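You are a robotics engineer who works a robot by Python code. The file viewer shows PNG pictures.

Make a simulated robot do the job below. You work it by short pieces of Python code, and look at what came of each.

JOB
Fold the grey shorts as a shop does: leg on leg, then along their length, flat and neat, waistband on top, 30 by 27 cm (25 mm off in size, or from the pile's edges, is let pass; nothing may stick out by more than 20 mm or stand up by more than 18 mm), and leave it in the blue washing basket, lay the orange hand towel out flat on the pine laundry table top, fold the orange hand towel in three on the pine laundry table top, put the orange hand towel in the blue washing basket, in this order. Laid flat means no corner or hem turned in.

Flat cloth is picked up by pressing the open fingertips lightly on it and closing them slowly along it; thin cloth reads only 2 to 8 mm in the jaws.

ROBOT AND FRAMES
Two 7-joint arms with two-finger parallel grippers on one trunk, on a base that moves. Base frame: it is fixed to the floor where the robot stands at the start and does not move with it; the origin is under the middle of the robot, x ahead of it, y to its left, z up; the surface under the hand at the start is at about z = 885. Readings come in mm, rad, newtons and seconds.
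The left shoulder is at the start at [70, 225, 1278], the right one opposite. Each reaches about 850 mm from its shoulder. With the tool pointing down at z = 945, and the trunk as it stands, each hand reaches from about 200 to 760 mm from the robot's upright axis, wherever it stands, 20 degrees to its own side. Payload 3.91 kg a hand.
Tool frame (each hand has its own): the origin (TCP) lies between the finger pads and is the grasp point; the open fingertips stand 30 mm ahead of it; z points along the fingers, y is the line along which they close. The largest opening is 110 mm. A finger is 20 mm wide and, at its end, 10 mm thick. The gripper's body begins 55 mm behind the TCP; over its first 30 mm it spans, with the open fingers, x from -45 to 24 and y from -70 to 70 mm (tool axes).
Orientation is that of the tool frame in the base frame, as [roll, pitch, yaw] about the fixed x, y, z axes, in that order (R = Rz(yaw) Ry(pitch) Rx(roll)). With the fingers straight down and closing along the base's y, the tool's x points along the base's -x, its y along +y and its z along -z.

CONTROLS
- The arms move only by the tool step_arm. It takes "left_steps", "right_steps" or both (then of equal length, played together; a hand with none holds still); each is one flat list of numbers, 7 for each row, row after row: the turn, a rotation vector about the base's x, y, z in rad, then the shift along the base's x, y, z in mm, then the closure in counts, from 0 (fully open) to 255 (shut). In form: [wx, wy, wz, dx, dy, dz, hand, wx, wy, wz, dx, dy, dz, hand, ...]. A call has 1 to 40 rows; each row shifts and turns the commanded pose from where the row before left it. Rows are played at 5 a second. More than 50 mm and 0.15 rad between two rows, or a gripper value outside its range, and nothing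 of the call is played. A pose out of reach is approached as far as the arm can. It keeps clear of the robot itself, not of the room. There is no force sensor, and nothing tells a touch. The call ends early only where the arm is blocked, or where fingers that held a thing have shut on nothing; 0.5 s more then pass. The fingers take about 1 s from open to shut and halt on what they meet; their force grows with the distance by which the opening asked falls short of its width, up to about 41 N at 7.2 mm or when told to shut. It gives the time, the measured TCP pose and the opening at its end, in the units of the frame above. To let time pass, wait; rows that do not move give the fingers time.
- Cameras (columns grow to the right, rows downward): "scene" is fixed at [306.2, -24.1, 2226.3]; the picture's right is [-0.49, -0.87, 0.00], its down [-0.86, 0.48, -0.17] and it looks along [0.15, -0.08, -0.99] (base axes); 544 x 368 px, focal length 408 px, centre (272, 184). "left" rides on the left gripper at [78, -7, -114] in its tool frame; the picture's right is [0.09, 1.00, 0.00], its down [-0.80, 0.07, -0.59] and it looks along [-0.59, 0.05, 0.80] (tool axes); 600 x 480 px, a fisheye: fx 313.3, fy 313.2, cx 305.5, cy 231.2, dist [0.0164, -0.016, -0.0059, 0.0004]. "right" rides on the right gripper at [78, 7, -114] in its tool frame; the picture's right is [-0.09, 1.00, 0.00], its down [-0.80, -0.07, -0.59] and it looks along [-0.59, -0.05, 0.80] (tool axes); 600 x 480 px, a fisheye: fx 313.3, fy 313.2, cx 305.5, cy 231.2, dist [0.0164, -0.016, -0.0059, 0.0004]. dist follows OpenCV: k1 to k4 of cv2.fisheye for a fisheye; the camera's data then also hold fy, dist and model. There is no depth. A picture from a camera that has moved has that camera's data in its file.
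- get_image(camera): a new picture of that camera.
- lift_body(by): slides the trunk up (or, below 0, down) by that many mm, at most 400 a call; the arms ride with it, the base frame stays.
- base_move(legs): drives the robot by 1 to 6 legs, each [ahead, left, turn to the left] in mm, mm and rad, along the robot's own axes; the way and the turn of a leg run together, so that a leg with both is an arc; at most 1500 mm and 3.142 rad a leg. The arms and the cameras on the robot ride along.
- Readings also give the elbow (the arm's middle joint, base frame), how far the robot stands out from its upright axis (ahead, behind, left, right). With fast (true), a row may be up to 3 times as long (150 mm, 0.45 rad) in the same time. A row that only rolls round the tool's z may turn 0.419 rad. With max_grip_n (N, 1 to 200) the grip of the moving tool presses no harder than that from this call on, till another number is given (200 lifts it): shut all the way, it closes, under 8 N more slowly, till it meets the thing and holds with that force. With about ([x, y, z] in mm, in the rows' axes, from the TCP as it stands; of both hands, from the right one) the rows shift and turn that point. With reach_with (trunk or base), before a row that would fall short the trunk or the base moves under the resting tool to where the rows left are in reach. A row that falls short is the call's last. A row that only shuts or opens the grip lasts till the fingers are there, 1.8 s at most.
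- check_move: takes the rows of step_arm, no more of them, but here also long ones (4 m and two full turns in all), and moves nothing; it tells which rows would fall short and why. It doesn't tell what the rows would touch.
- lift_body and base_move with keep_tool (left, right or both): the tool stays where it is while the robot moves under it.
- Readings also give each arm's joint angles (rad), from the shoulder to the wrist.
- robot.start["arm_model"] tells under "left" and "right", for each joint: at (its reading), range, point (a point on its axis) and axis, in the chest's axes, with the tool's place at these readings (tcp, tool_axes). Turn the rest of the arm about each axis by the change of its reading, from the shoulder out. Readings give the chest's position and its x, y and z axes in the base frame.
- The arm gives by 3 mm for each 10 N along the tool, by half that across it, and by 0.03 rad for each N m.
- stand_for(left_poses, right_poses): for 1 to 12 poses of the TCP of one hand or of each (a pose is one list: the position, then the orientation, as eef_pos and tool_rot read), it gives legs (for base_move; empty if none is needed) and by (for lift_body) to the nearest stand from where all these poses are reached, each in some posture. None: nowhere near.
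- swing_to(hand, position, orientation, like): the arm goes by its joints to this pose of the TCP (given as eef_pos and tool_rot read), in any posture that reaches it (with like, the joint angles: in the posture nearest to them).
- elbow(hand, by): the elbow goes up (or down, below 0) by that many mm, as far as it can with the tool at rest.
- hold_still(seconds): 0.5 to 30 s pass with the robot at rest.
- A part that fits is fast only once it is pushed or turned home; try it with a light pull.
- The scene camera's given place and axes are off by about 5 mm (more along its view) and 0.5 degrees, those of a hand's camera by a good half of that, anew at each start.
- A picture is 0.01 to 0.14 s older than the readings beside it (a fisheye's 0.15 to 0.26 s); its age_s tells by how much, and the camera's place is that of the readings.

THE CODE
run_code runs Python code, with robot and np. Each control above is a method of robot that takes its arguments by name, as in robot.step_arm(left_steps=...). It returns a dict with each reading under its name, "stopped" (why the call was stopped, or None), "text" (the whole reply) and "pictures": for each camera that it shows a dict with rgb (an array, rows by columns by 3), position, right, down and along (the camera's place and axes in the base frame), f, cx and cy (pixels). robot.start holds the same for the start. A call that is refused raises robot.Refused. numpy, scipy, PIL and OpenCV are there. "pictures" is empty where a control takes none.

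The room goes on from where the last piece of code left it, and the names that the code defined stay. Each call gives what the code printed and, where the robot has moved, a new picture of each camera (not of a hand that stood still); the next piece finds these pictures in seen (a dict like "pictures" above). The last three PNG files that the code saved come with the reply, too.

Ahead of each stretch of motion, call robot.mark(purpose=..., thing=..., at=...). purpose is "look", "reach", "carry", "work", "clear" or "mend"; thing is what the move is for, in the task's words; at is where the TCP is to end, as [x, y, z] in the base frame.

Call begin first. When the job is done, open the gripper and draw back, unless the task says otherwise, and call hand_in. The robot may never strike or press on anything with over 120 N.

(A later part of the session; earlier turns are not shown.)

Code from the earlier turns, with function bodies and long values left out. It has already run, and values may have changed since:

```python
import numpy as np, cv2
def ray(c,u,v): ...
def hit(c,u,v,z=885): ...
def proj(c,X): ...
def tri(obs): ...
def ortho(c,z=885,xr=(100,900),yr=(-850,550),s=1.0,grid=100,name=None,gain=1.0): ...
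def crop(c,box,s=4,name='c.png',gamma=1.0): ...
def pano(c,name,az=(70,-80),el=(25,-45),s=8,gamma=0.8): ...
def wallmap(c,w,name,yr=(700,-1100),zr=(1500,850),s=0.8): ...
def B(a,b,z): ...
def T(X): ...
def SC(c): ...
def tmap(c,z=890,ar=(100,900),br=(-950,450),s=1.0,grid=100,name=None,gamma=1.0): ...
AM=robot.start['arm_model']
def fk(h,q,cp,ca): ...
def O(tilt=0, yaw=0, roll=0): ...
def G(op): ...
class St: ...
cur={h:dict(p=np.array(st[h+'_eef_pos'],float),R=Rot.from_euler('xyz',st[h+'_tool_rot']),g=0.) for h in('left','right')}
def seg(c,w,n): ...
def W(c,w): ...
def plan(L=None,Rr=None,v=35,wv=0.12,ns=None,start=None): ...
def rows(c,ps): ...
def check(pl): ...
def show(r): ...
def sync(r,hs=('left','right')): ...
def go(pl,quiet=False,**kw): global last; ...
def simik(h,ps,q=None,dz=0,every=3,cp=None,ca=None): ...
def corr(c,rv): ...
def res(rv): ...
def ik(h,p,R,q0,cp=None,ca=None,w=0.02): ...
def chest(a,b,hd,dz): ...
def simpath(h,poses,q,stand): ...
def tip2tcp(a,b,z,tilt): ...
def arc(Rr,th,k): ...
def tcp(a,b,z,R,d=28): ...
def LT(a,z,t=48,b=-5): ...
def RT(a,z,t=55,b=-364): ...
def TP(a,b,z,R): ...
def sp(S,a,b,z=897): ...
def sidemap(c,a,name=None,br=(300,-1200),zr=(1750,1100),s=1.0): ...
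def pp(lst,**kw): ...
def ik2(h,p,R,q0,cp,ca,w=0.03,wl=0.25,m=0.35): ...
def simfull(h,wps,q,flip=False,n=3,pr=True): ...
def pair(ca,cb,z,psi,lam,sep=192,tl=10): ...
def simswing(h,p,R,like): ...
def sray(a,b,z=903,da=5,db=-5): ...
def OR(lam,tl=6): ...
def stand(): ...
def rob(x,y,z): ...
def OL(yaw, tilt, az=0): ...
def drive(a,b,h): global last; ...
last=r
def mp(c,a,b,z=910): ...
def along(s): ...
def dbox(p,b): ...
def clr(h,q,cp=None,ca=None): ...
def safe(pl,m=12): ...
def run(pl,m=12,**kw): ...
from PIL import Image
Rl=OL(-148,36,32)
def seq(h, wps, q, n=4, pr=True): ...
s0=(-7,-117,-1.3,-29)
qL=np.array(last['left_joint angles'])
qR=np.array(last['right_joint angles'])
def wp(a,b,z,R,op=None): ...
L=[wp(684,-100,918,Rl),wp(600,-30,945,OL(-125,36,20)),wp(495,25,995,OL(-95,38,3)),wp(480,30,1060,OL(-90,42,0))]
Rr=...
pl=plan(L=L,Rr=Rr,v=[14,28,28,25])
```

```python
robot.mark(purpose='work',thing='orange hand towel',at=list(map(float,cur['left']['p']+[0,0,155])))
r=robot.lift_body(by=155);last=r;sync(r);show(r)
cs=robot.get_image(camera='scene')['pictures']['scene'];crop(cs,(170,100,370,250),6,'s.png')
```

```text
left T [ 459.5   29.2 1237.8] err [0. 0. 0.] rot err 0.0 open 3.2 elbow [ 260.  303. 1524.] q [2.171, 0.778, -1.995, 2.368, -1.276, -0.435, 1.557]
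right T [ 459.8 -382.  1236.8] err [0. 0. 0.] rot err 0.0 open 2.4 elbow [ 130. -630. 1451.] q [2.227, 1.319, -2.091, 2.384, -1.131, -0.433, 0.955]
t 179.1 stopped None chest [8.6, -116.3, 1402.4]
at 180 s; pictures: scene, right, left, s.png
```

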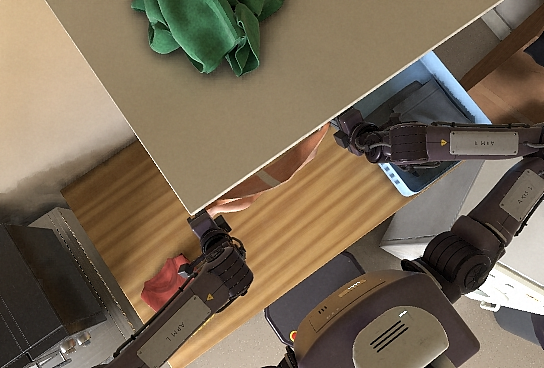

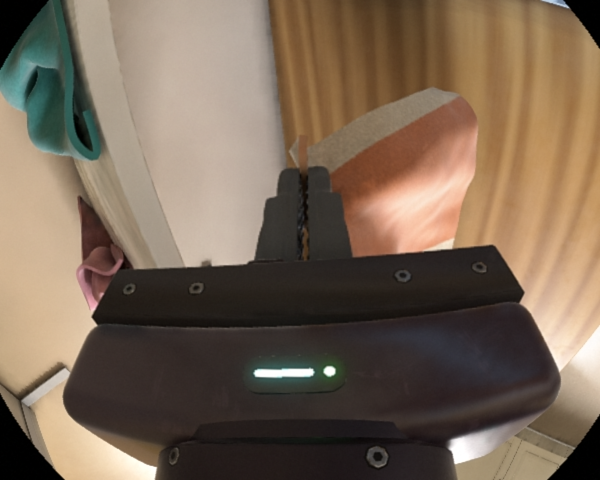

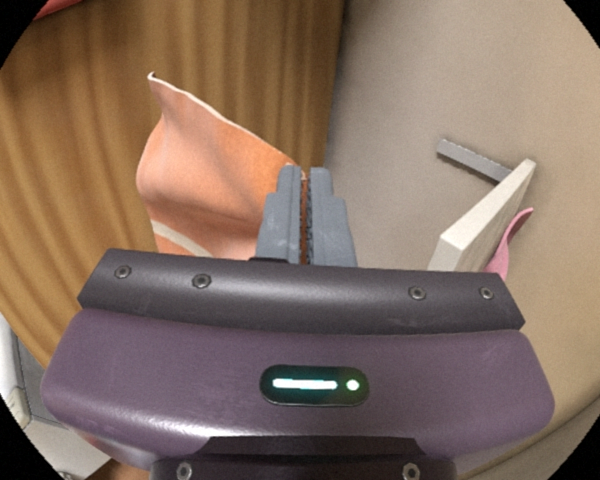

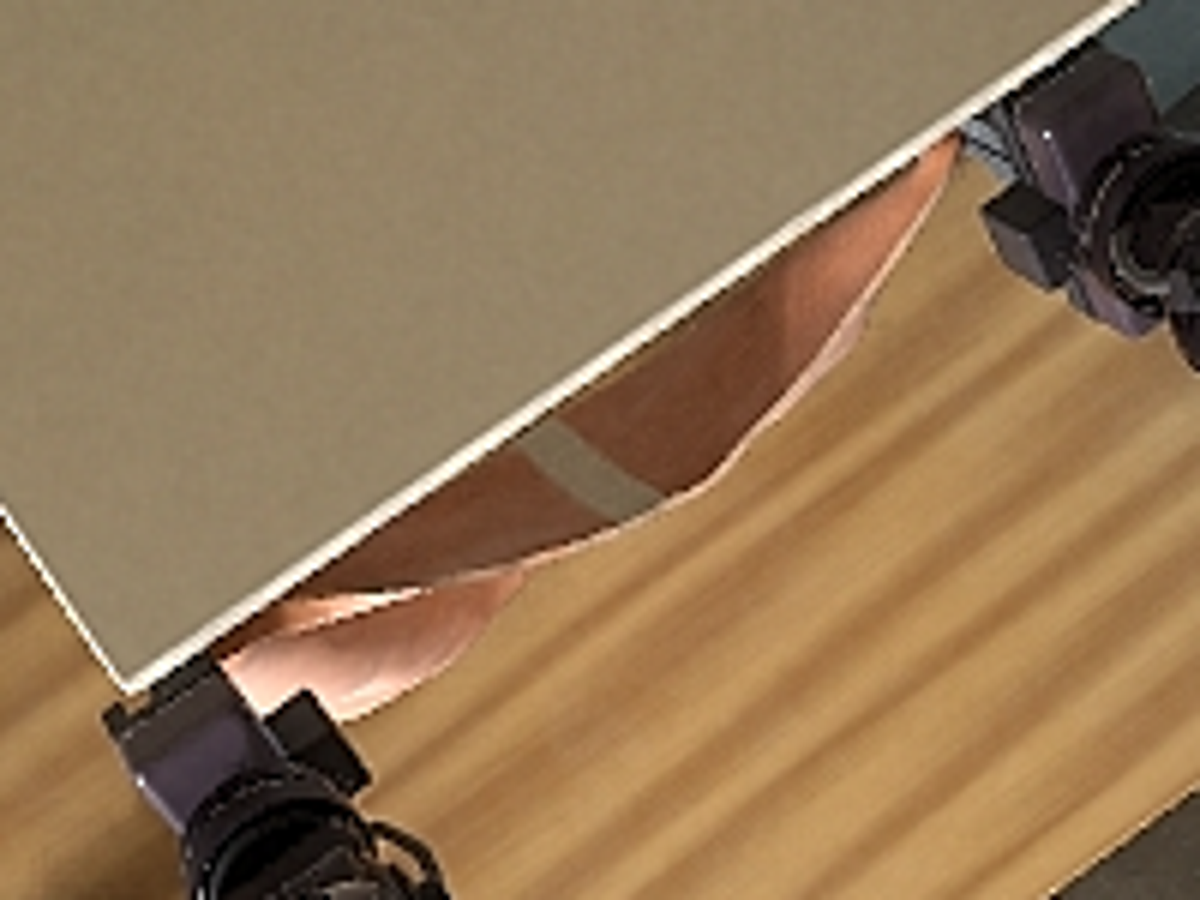

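```python
S=SC(cs)
pts=[(215,660),(330,620),(420,592),(520,565),(620,527),(665,503),(705,485),(750,440),(830,350),(900,250),(960,135)]
tipL=T(cur['left']['p']+cur['left']['R'].apply([0,0,28]));tipR=T(cur['right']['p']+cur['right']['R'].apply([0,0,28]))
print(tipL,tipR,np.linalg.norm(tipL-tipR))
for ang in (0,20,35,50,60):
    n=np.array([np.sin(np.radians(ang)),0,-np.cos(np.radians(ang))]) # plane through the chord, falling toward the robot
    P=[]
    for u,v in pts:
        d=T(ray(S,170+u/6,100+v/6));o=T(np.array(S['position']));t=((tipL+tipR)/2-o)@n/(d@n);P.append(o+t*d)
    P=np.array(P);P=np.vstack([tipL,P[1:-1],tipR]);print(ang,np.linalg.norm(np.diff(P,axis=0),axis=1).sum().round(),P[5].round(),P[6].round())
crop(seen['left'],(110,40,350,280),4,'l.png')
crop(seen['right'],(250,60,500,280),4,'r.png')
```

```text
[ 478.24650491   29.24116511 1216.98385794] [ 478.61134309 -381.92216523 1216.09637146] 411.1644500145193
0 439.0 [ 410. -176. 1217.] [ 407. -194. 1217.]
20 441.0 [ 413. -179. 1193.] [ 409. -197. 1191.]
35 447.0 [ 415. -181. 1172.] [ 412. -200. 1170.]
50 463.0 [ 418. -184. 1145.] [ 415. -204. 1141.]
60 486.0 [ 421. -187. 1118.] [ 418. -208. 1112.]
at 180 s; pictures: l.png, r.png
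```

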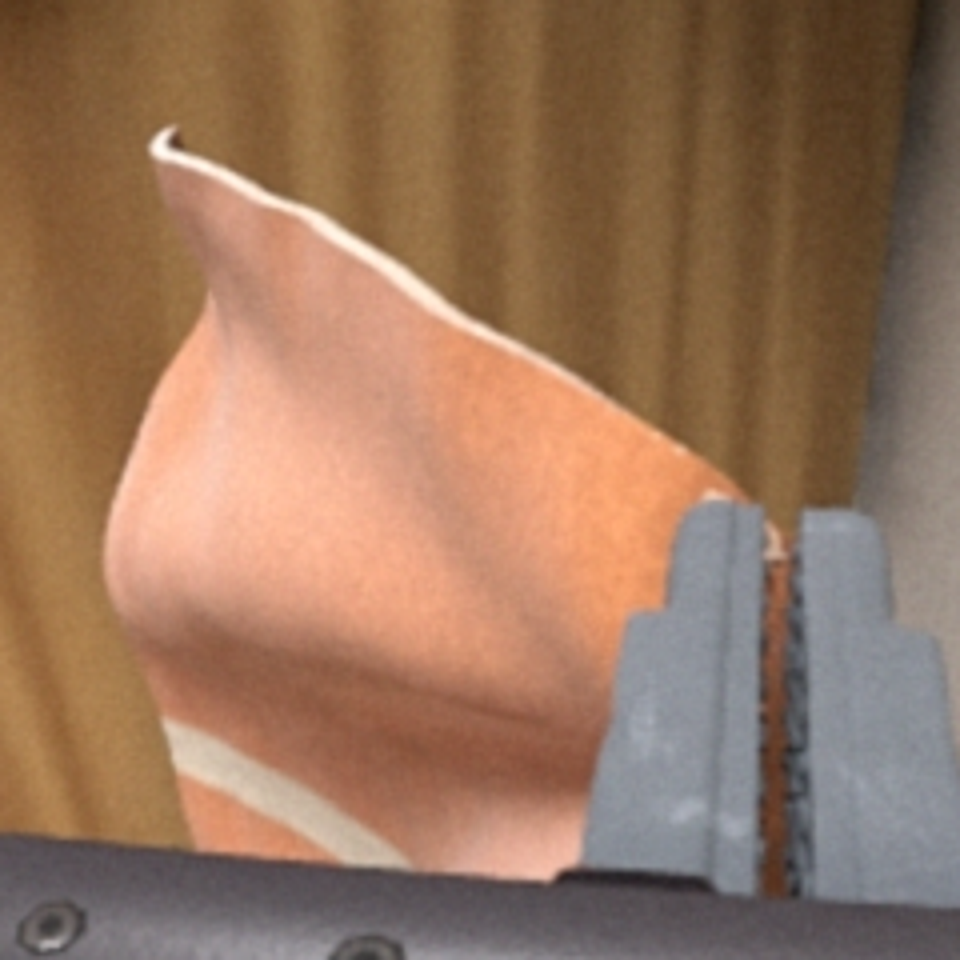

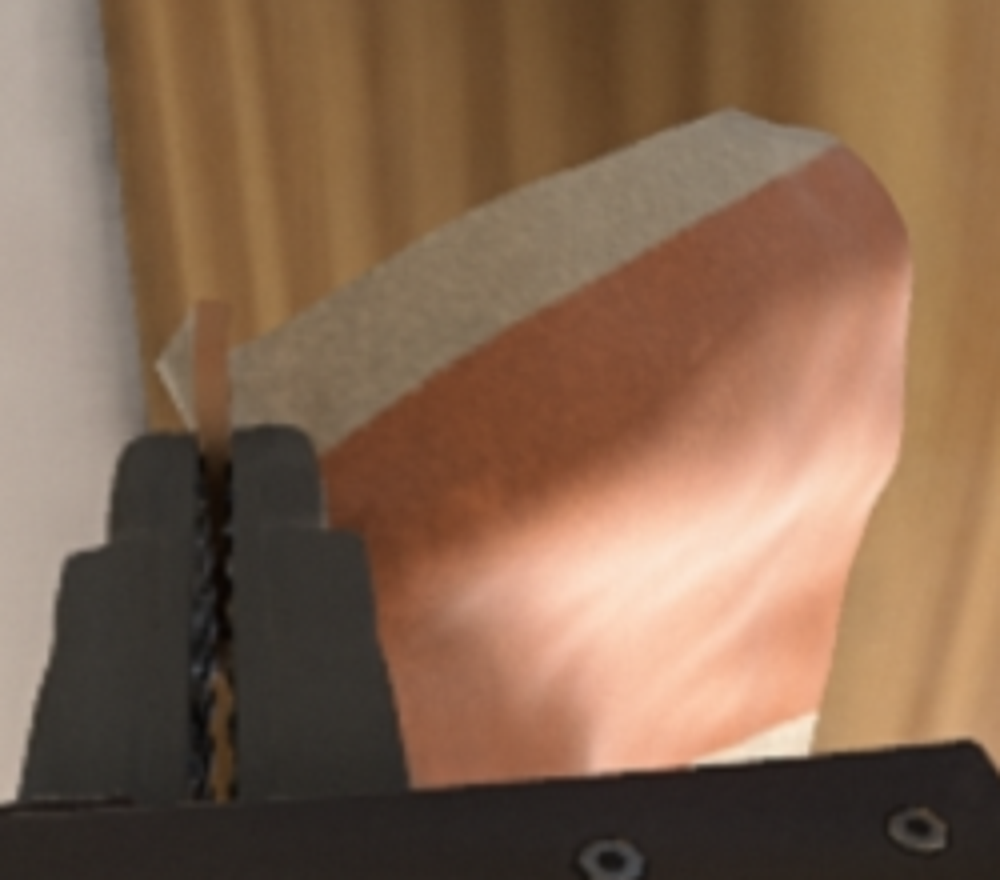

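```python
im=np.array(Image.fromarray(cs['rgb']).resize((1088,736),Image.BICUBIC));im=np.pad(im,((0,200),(0,0),(0,0)))
for z,col in((0,(255,0,0)),(900,(0,255,0))):
    for t in np.linspace(0,2*np.pi,60):
        u,v=proj(S,B(-150+270*np.cos(t),-175+270*np.sin(t),z));cv2.circle(im,(int(2*u),int(2*v)),2,col,-1)
Image.fromarray(im).save('s.png')
print(robot.start['pictures'].keys())
a=[robot.start['pictures'][k]['rgb'] for k in('left','right') if k in robot.start['pictures']]
if a: Image.fromarray(np.hstack(a)).save('l.png')
```

```text
dict_keys(['scene', 'right', 'left'])
at 180 s; pictures: s.png, l.png
```

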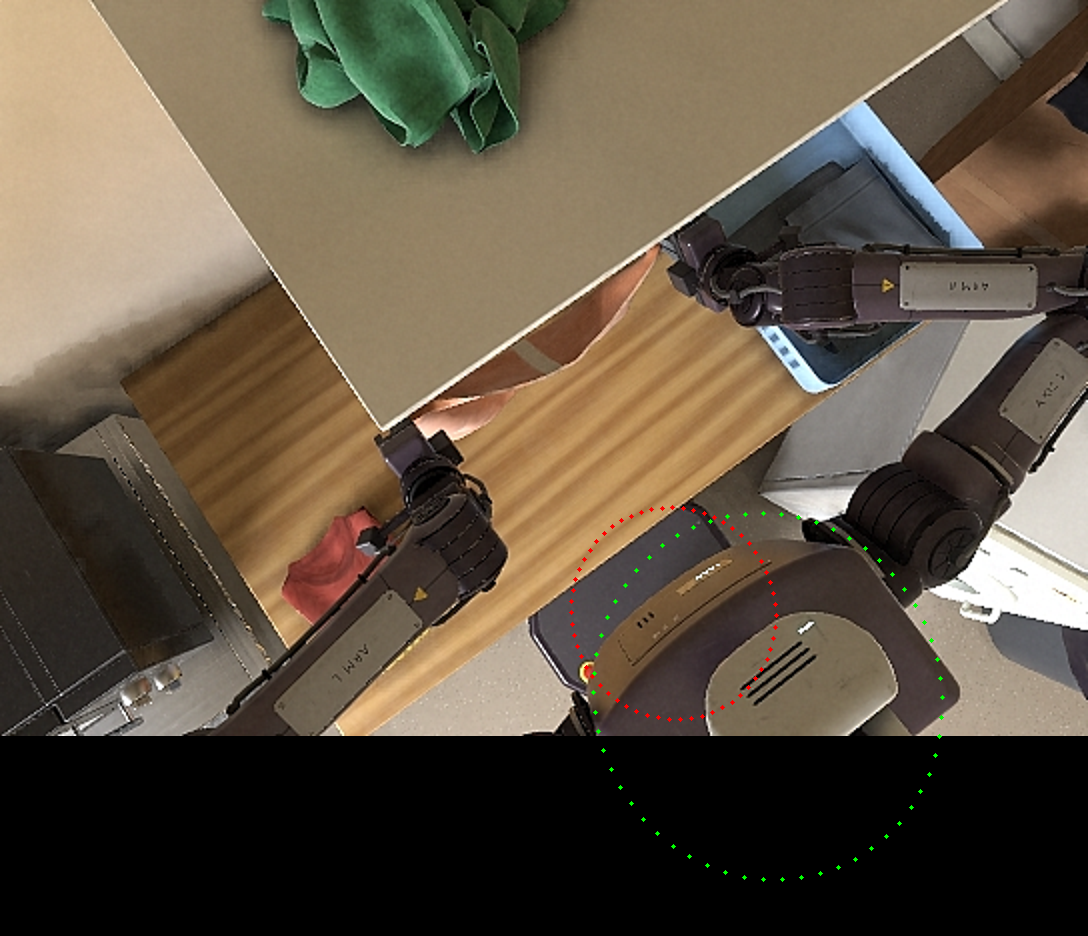

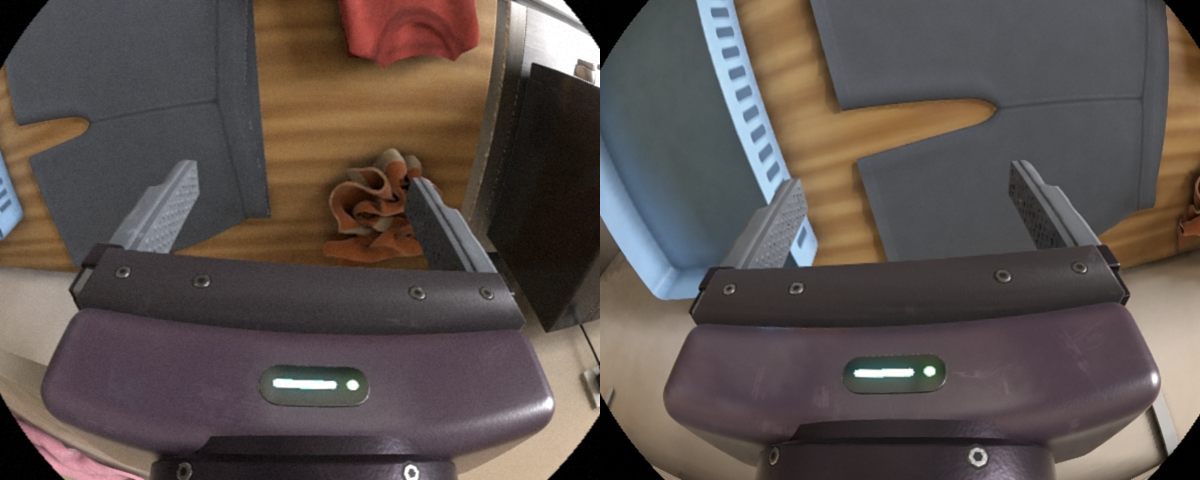

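```python
def drive(a,b,h,**kw):
    global last
    a0,b0,h0=stand();d=np.radians(h-h0);m=np.radians((h+h0)/2);k=np.sinc(d/2/np.pi)
    v=np.array([[np.cos(m),np.sin(m)],[-np.sin(m),np.cos(m)]])@[a-a0,b-b0]/k
    r=robot.base_move(legs=[[float(v[0]),float(v[1]),float(d)]],**kw);last=r;sync(r);show(r);print('stand',np.round(stand(),1));return r
robot.mark(purpose='work',thing='orange hand towel',at=list(map(float,cur['left']['p'])))
r=drive(-145,-175,0,keep_tool='both')
```

```text
left T [ 460.9   28.  1237.7] err [0. 0. 0.] rot err 0.0 open 3.2 elbow [ 122.  262. 1498.] q [2.063, 0.834, -2.046, 1.906, -0.991, -0.361, 1.005]
right T [ 459.8 -383.2 1237.2] err [0. 0. 0.] rot err 0.0 open 2.4 elbow [ 114. -614. 1494.] q [2.058, 0.859, -2.042, 1.908, -0.979, -0.367, 0.974]
t 184.3 stopped None chest [-116.2, -185.9, 1403.8]
stand [-144.5 -169.3   -0.2]
at 185 s; pictures: scene
```

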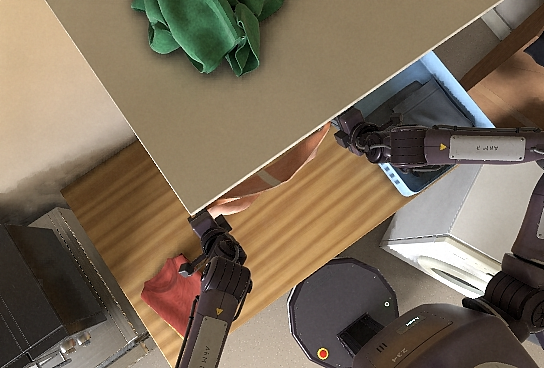

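```python
RL=OL(-90,45,0);RR=OL(90,45,0)
pl=plan(L=[wp(476,42,1216,RL)],Rr=[wp(476,-404,1216,RR)],v=8)
robot.mark(purpose='work',thing='orange hand towel',at=list(map(float,pl['left'][-1]['p'])))
r=run(pl)
cs=robot.get_image(camera='scene')['pictures']['scene'];crop(cs,(170,100,370,250),6,'s.png')
```

```text
every row is in reach
left shelf clearance min 62 at row 1 of 3 end 67
right shelf clearance min 60 at row 1 of 3 end 61
left T [ 453.4   41.7 1237.4] err [-1.4 -0.3  0.2] rot err 0.006 open 3.2 elbow [ 105.  280. 1489.] q [2.066, 0.92, -2.065, 1.97, -0.937, -0.433, 0.955]
right T [ 453.6 -404.4 1237.3] err [-1.2 -0.4  0.1] rot err 0.006 open 2.4 elbow [  93. -633. 1483.] q [2.059, 0.962, -2.059, 1.962, -0.922, -0.421, 0.904]
t 186.8 stopped None chest [-117.4, -186.5, 1403.8]
at 188 s; pictures: scene, right, left, s.png
```

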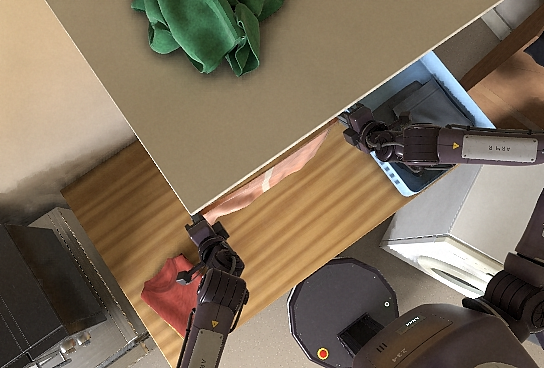

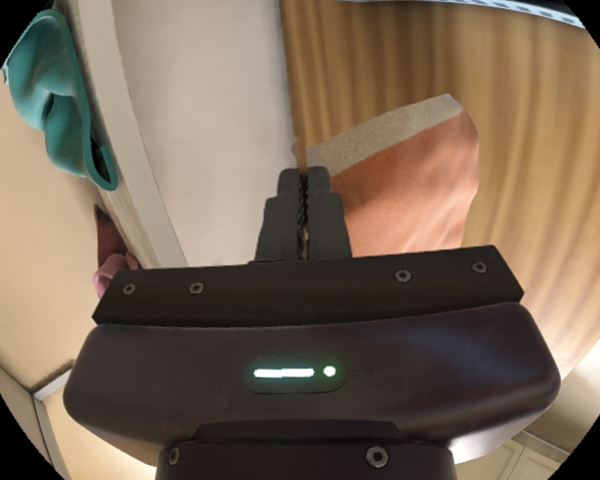

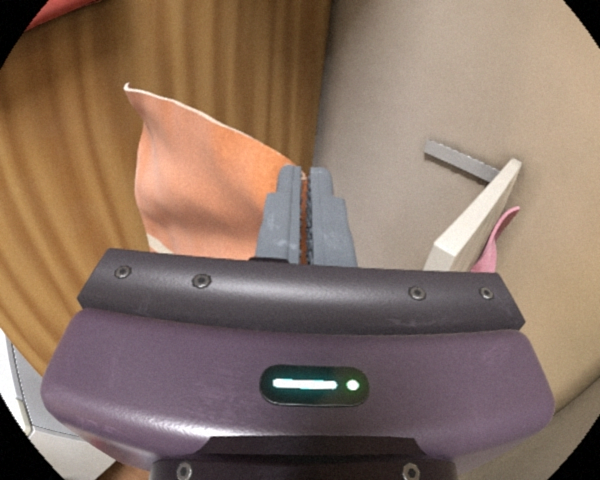

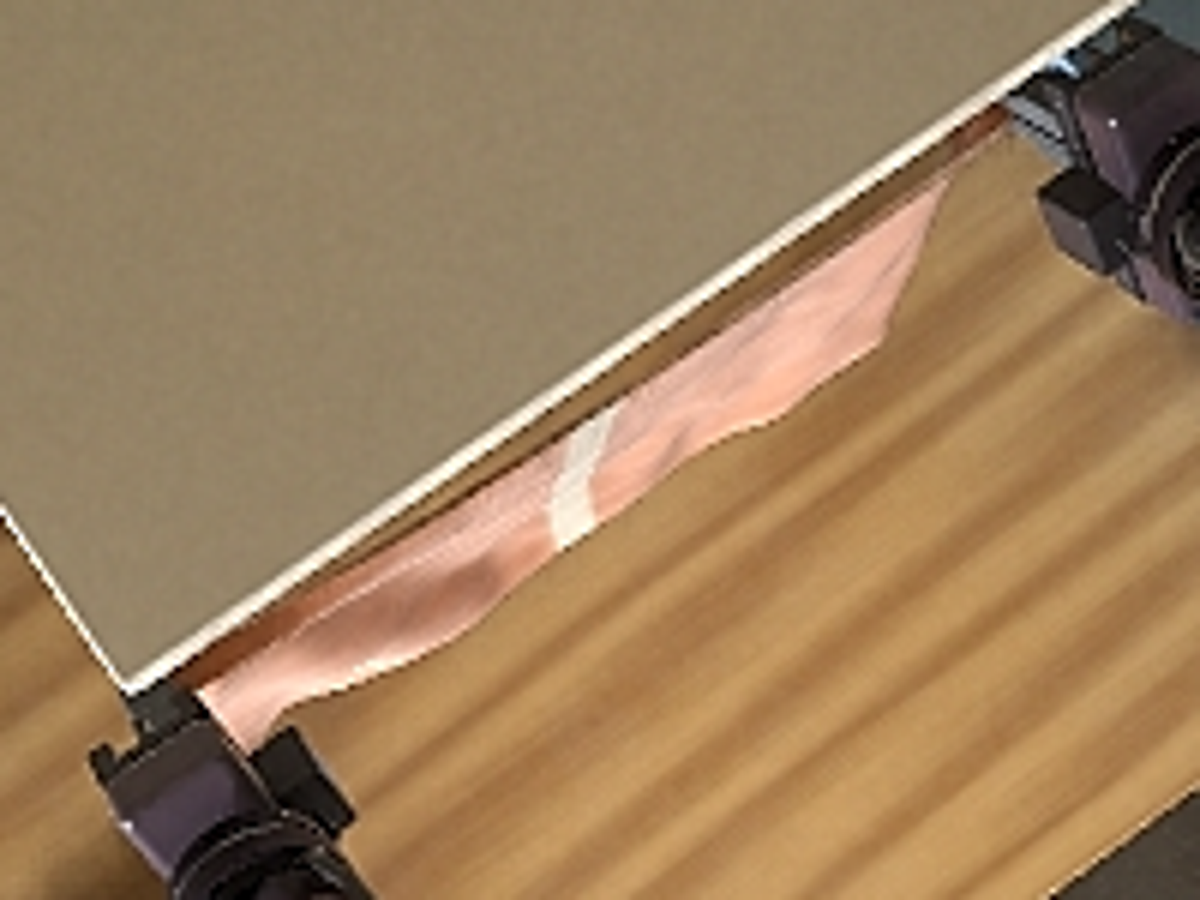

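```python
cl=seen['left'];cr=seen['right'];crop(cl,(110,60,330,270),4,'l.png')
S=SC(cs)
print(tri([(S,170+555/6,100+550/6),(cl,147.5,235.5)]))
X=tri([(S,170+555/6,100+550/6),(cl,147.5,235.5)]);X=X[0] if isinstance(X,tuple) else X;print(T(X))
for z in(900,920,940):
    print(z,'scene hem',[T(hit(S,170+u/6,100+v/6,z)).round()[:2].tolist() for u,v in[(285,708),(440,645),(555,550),(700,452),(780,415),(885,338)]],'D',T(hit(cl,127,85,z)).round(),'C',T(hit(cr,447,94,z)).round())
q=np.array(last['right_joint angles'])
for a,z,l in[(520,1212,45),(525,1210,50),(530,1208,55),(540,1205,60)]:
    R=OL(90,l,0);qq,e=ik2('right',B(*TP(a,-404,z,R)),R,q,last['chest position'],last['chest axes']);print(a,z,l,round(e,1),clr('right',qq).round())
```

```text
(array([468.1260895 , -93.63663811, 942.24956647]), [0.5, 0.5])
[ 454.58208093 -145.82519453  942.24956647]
900 scene hem [[475.0, 20.0], [454.0, -68.0], [460.0, -149.0], [458.0, -245.0], [449.0, -293.0], [450.0, -366.0]] D [473.  57. 900.] C [ 524. -395.  900.]
920 scene hem [[473.0, 19.0], [452.0, -68.0], [458.0, -147.0], [456.0, -242.0], [447.0, -290.0], [448.0, -361.0]] D [468.  60. 920.] C [ 516. -399.  920.]
940 scene hem [[470.0, 18.0], [450.0, -67.0], [455.0, -146.0], [453.0, -239.0], [444.0, -286.0], [446.0, -357.0]] D [463.  63. 940.] C [ 509. -404.  940.]
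520 1212 45 0.0 32.0
525 1210 50 0.0 33.0
530 1208 55 0.0 34.0
540 1205 60 0.0 31.0
at 188 s; pictures: l.png
```

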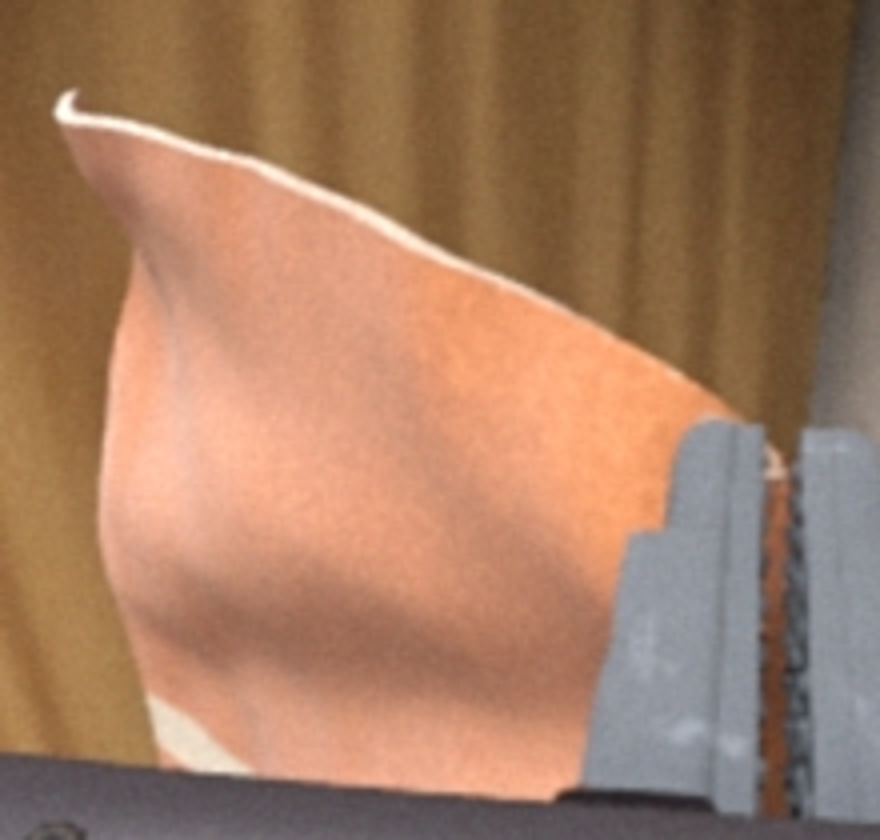

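```python
def chain(rowsaz,Lc=0.285,bl=0.03,mu=0.6,drag=2.0,lin=0.8,curl=25,N=15,a0=.476,z0=1.216,tau=0.06,rec=False):
    ds=Lc/(N-1);x=np.c_[np.full(N,a0),z0-ds*np.arange(N)];v=np.zeros_like(x);dt=1/1500
    Bk=9.81*bl**3; th0=np.zeros(N-2);th0[-4:-1]=-np.radians(curl)/3
    way=np.vstack([[a0,z0],[a0,z0]+np.cumsum(np.array(rowsaz)/1000,0)]);tt=np.arange(len(way))*0.2
    h=way[0].copy();h2=h.copy();frames=[];touch=None;ks=2.0e5
    for i in range(int((1.0+tt[-1]+0.6)/dt)):
        t=i*dt-1.0;tg=np.array([np.interp(t,tt,way[:,0]),np.interp(t,tt,way[:,1])]);h+=(tg-h)*dt/tau;h2+=(h-h2)*dt/tau
        e=np.diff(x,axis=0);l=np.hypot(*e.T);u=e/l[:,None];n=np.c_[-u[:,1],u[:,0]]
        f=np.zeros_like(x);f[:,1]-=9.81
        Tn=(ks*(l-ds)+150*(np.diff(v,axis=0)*u).sum(1))[:,None]*u;f[:-1]+=Tn;f[1:]-=Tn
        th=np.arctan2(u[:-1,0]*u[1:,1]-u[:-1,1]*u[1:,0],(u[:-1]*u[1:]).sum(1));M=Bk*(th-th0)/ds**2
        g1=n[:-1]/l[:-1,None]*M[:,None];g2=n[1:]/l[1:,None]*M[:,None];f[:-2]-=g1;f[1:-1]+=g1+g2;f[2:]-=g2
        nn=np.vstack([n[:1],n]);vn=(v*nn).sum(1);f-=(drag*np.abs(vn)*vn)[:,None]*nn+(lin if t>0 else 8)*v
        v+=f*dt;pen=x[:,1]+v[:,1]*dt<0.887
        if pen.any():
            dv=np.where(pen,(0.887-x[:,1])/dt-v[:,1],0);v[:,1]+=dv;v[:,0]-=np.sign(v[:,0])*np.minimum(np.abs(v[:,0]),mu*np.maximum(dv,0))
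            if touch is None: touch=(round(t,2),round(x[-1,0]*1000),round(np.degrees(np.arctan2(u[-1,0],-u[-1,1]))),round(h2[0]*1000))
        v[0]=(h2-x[0])/dt;x+=v*dt
        if rec and t>0 and i%150==0: frames.append(x.copy())
    return touch,round(x[-1,0]*1000),round((x[-1,0]-x[0,0])*1000),frames
def tail(rows_,ae=200,ze=897,v=32):
    p=np.array([476,1216])+np.sum(rows_,0);d=np.array([ae,ze])-p;n=int(np.ceil(np.abs(d).max()/v));return list(rows_)+[tuple(d/n)]*n
C={'A':[(25,0),(25,-6),(0,-10),(-40,-35),(-45,-30)],
   'B':[(50,-6),(0,-10),(-45,-40),(-45,-30)],
   'C':[(50,-10),(-10,-20),(-55,-40),(-35,-30)],
   'D':[(12,-4),(13,-6),(13,-8),(12,-8),(0,0),(-55,-20),(-50,-35),(-20,-25)],
   'E':[(30,-8),(24,-16),(-45,-18),(-50,-40),(-20,-28)]}
for k,rw in C.items():
    print(k,[chain(tail(rw),Lc=Lc,curl=cu,lin=li)[:3] for Lc,cu,li in[(.28,25,.8),(.295,45,2.5)]])
```

```text
A [((0.92, 546, 16, 484), 482, 282), ((0.81, 546, 0, 506), 497, 297)]
B [((0.73, 560, 17, 479), 482, 282), ((0.59, 545, 5, 507), 497, 297)]
C [((0.65, 562, 18, 478), 482, 282), ((0.5, 517, -9, 511), 497, 297)]
D [((1.32, 522, 14, 470), 482, 282), ((1.13, 530, -5, 515), 497, 297)]
E [((0.79, 550, 21, 466), 482, 282), ((0.59, 520, -8, 510), 497, 297)]
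at 188 s; pictures: none, as the robot has not moved
```

```python
C={'F':[(30,-4),(26,-8),(-40,-14),(-55,-40),(-25,-32)],
   'G':[(54,-8),(0,-4),(-50,-25),(-45,-45),(-22,-32)],
   'H':[(28,-6),(28,-8),(-25,-8),(-70,-42),(-25,-34)],
   'I':[(54,-10),(-25,-8),(-60,-40),(-30,-36)]}
for k,rw in C.items():
    print(k,[chain(tail(rw,ae),Lc=Lc,curl=cu,lin=li,mu=mu)[:3] for Lc,cu,li,ae,mu in[(.275,25,.8,205,.6),(.295,45,2.5,205,.6),(.295,30,1,225,.3)]])
```

```text
F [((0.88, 519, 14, 449), 476, 271), ((0.77, 549, 14, 476), 502, 297), ((0.79, 557, 20, 470), 482, 257)]
G [((0.81, 531, 14, 459), 482, 277), ((0.72, 558, 13, 481), 502, 297), ((0.73, 567, 19, 477), 519, 294)]
H [((0.91, 525, 19, 446), 478, 273), ((0.78, 551, 10, 482), 502, 297), ((0.81, 559, 14, 474), 483, 258)]
I [((0.73, 525, 15, 446), 478, 273), ((0.62, 548, 14, 473), 502, 297), ((0.65, 559, 20, 464), 482, 257)]
at 188 s; pictures: none, as the robot has not moved
```

```python
rw=tail(C['G'],222,920);P=np.array([476,1216])+np.cumsum(rw,0);lams=[51,52,51,49]+[48]*(len(P)-4)
L=[wp(a,42,z,OL(-90,l,0)) for (a,z),l in zip(P,lams)];Rr=[wp(a,-404,z,OL(90,l,0)) for (a,z),l in zip(P,lams)]
pl=plan(L=L,Rr=Rr,v=140,wv=0.4);print(P.round(),len(pl['left']))
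robot.mark(purpose='work',thing='orange hand towel',at=list(map(float,pl['left'][-1]['p'])))
r=run(pl,20,fast=True)
cs=robot.get_image(camera='scene')['pictures']['scene'];tmap(cs,888,(120,580),(-560,200),1.6,50,'m1.png');
```

```text
[[ 530. 1208.]
 [ 530. 1204.]
 [ 480. 1179.]
 [ 435. 1134.]
 [ 413. 1102.]
 [ 381. 1072.]
 [ 349. 1041.]
 [ 318. 1011.]
 [ 286.  981.]
 [ 254.  950.]
 [ 222.  920.]] 11
every row is in reach
left shelf clearance min 28 at row 2 of 11 end 403
right shelf clearance min 28 at row 2 of 11 end 403
left T [199.4  41.9 940.1] err [-0.3 -0.1  0. ] rot err 0.005 open 3.2 elbow [  28.  300. 1266.] q [0.682, 1.025, -2.149, 2.056, 1.098, -0.838, -0.602]
right T [ 198.9 -403.7  940.8] err [-0.8  0.3  0.7] rot err 0.003 open 2.4 elbow [  13. -656. 1279.] q [0.688, 1.093, -2.129, 2.068, 1.016, -0.794, -0.552]
t 191.9 stopped None chest [-119.6, -186.6, 1404.2]
at 192 s; pictures: scene, right, left, m1.png
```

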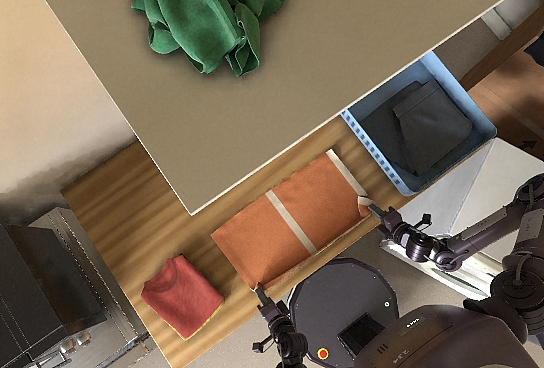

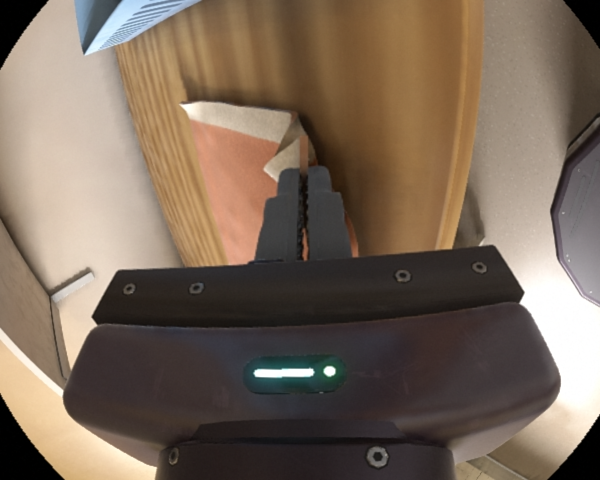

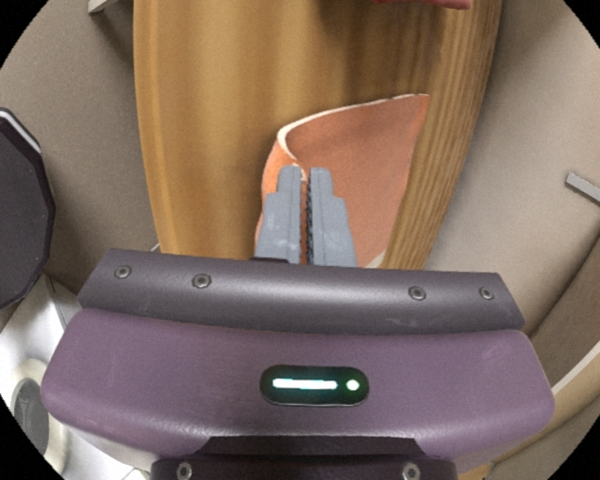

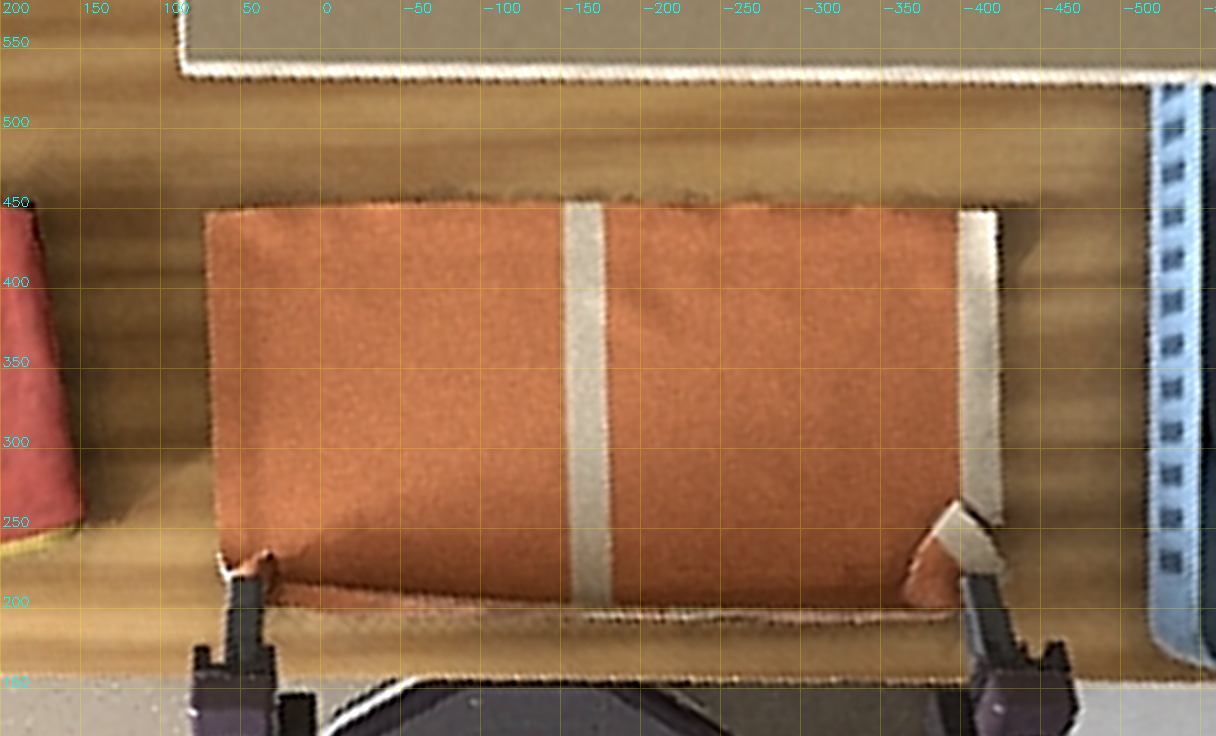

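```python
cl=seen['left'];cr=seen['right']
crop(cr,(160,70,400,270),5,'r.png');crop(cl,(220,70,460,270),5,'l.png')
a=np.array(Image.fromarray(cs['rgb'][175:235,335:400]).resize((650,600),Image.BICUBIC));b=np.array(Image.fromarray(cs['rgb'][255:315,230:295]).resize((650,600),Image.BICUBIC))
Image.fromarray(np.hstack([b,a])).save('s.png')
```

```text
at 192 s; pictures: r.png, l.png, s.png
```

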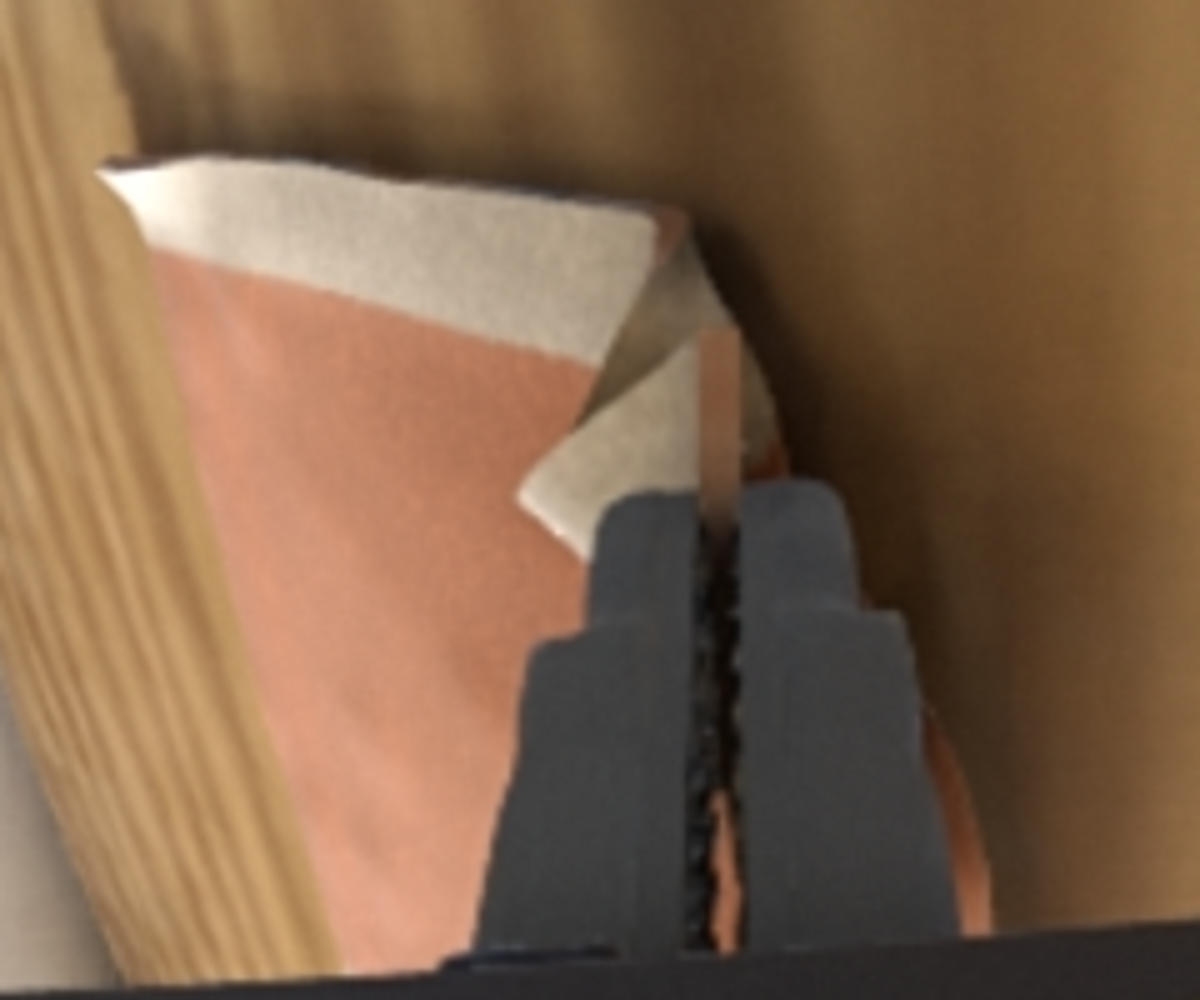

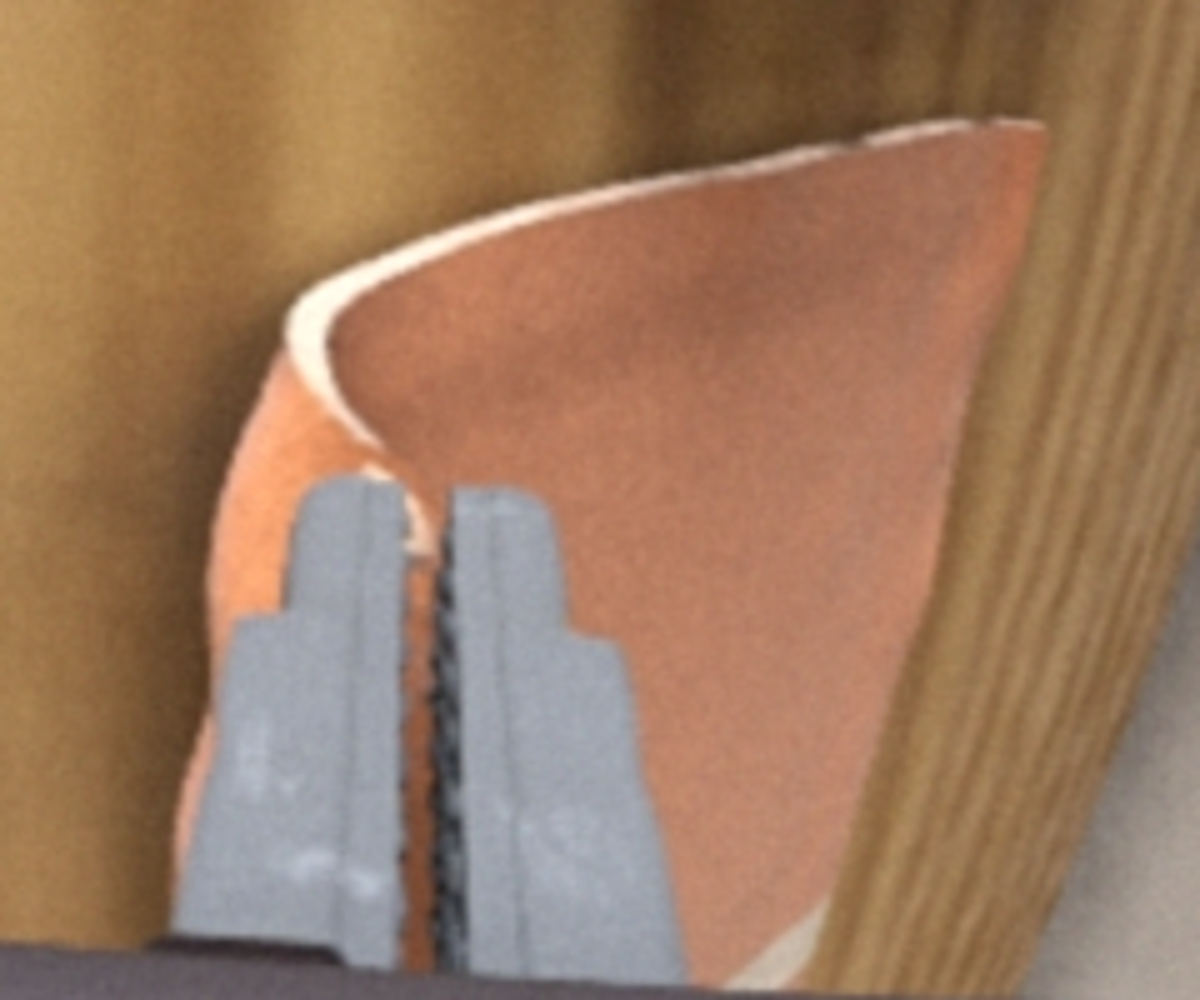

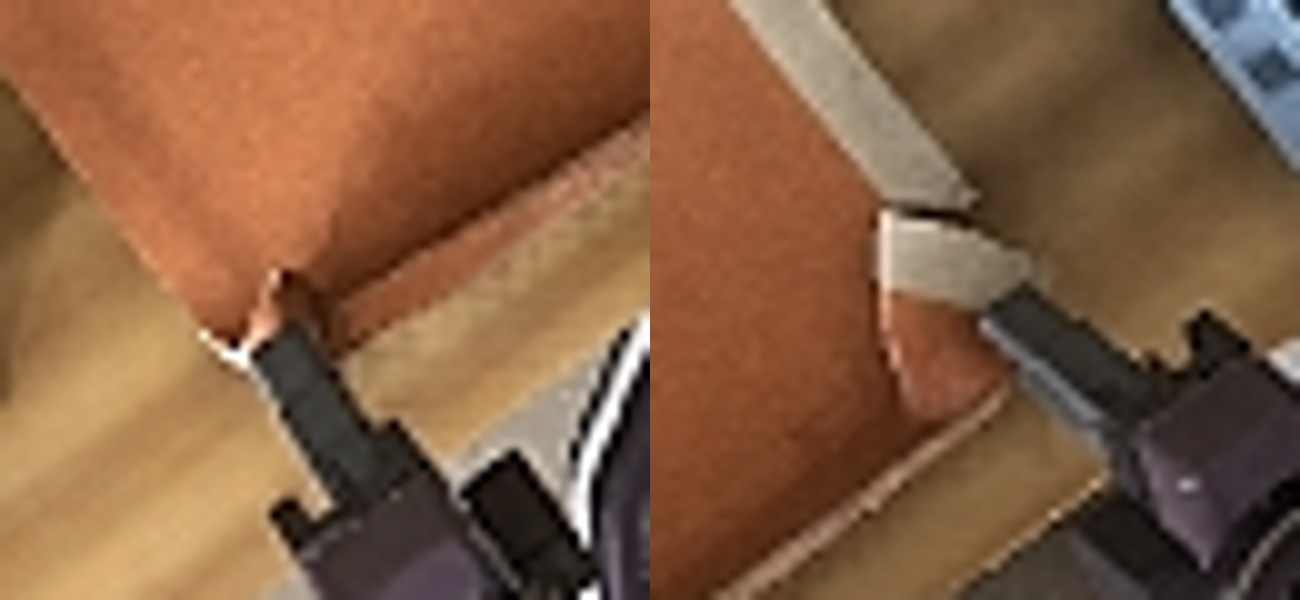

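```python
RL=OL(-90,48,0);RR=OL(90,48,0)
pl=plan(L=[wp(200,44,909,RL),wp(184,46,901,RL)],Rr=[wp(200,-406,909,RR),wp(184,-408,901,RR)],v=13)
robot.mark(purpose='work',thing='orange hand towel',at=list(map(float,pl['left'][-1]['p'])))
r=run(pl,quiet=True)
cl=robot.get_image(camera='left')['pictures']['left'];cr=robot.get_image(camera='right')['pictures']['right']
crop(cr,(160,70,400,270),4,'r.png');crop(cl,(220,70,460,270),4,'l.png')
cs=robot.get_image(camera='scene')['pictures']['scene'];tmap(cs,888,(120,580),(-560,200),1.6,50,'m1.png');show(r)
```

```text
every row is in reach
left shelf clearance min 415 at row 1 of 4 end 445
right shelf clearance min 415 at row 1 of 4 end 445
left T [160.8  45.3 922.2] err [-0.9 -0.7  1.1] rot err 0.005 open 3.2 elbow [   6.  297. 1246.] q [0.508, 1.007, -2.096, 2.019, 1.216, -0.754, -0.696]
right T [ 161.  -408.3  922.1] err [-0.7 -0.3  1. ] rot err 0.005 open 2.4 elbow [  -3. -652. 1261.] q [0.538, 1.068, -2.112, 2.028, 1.15, -0.717, -0.63]
t 193.5 stopped None chest [-121.0, -186.8, 1403.4]
at 194 s; pictures: scene, right, left, r.png, l.png, m1.png
```

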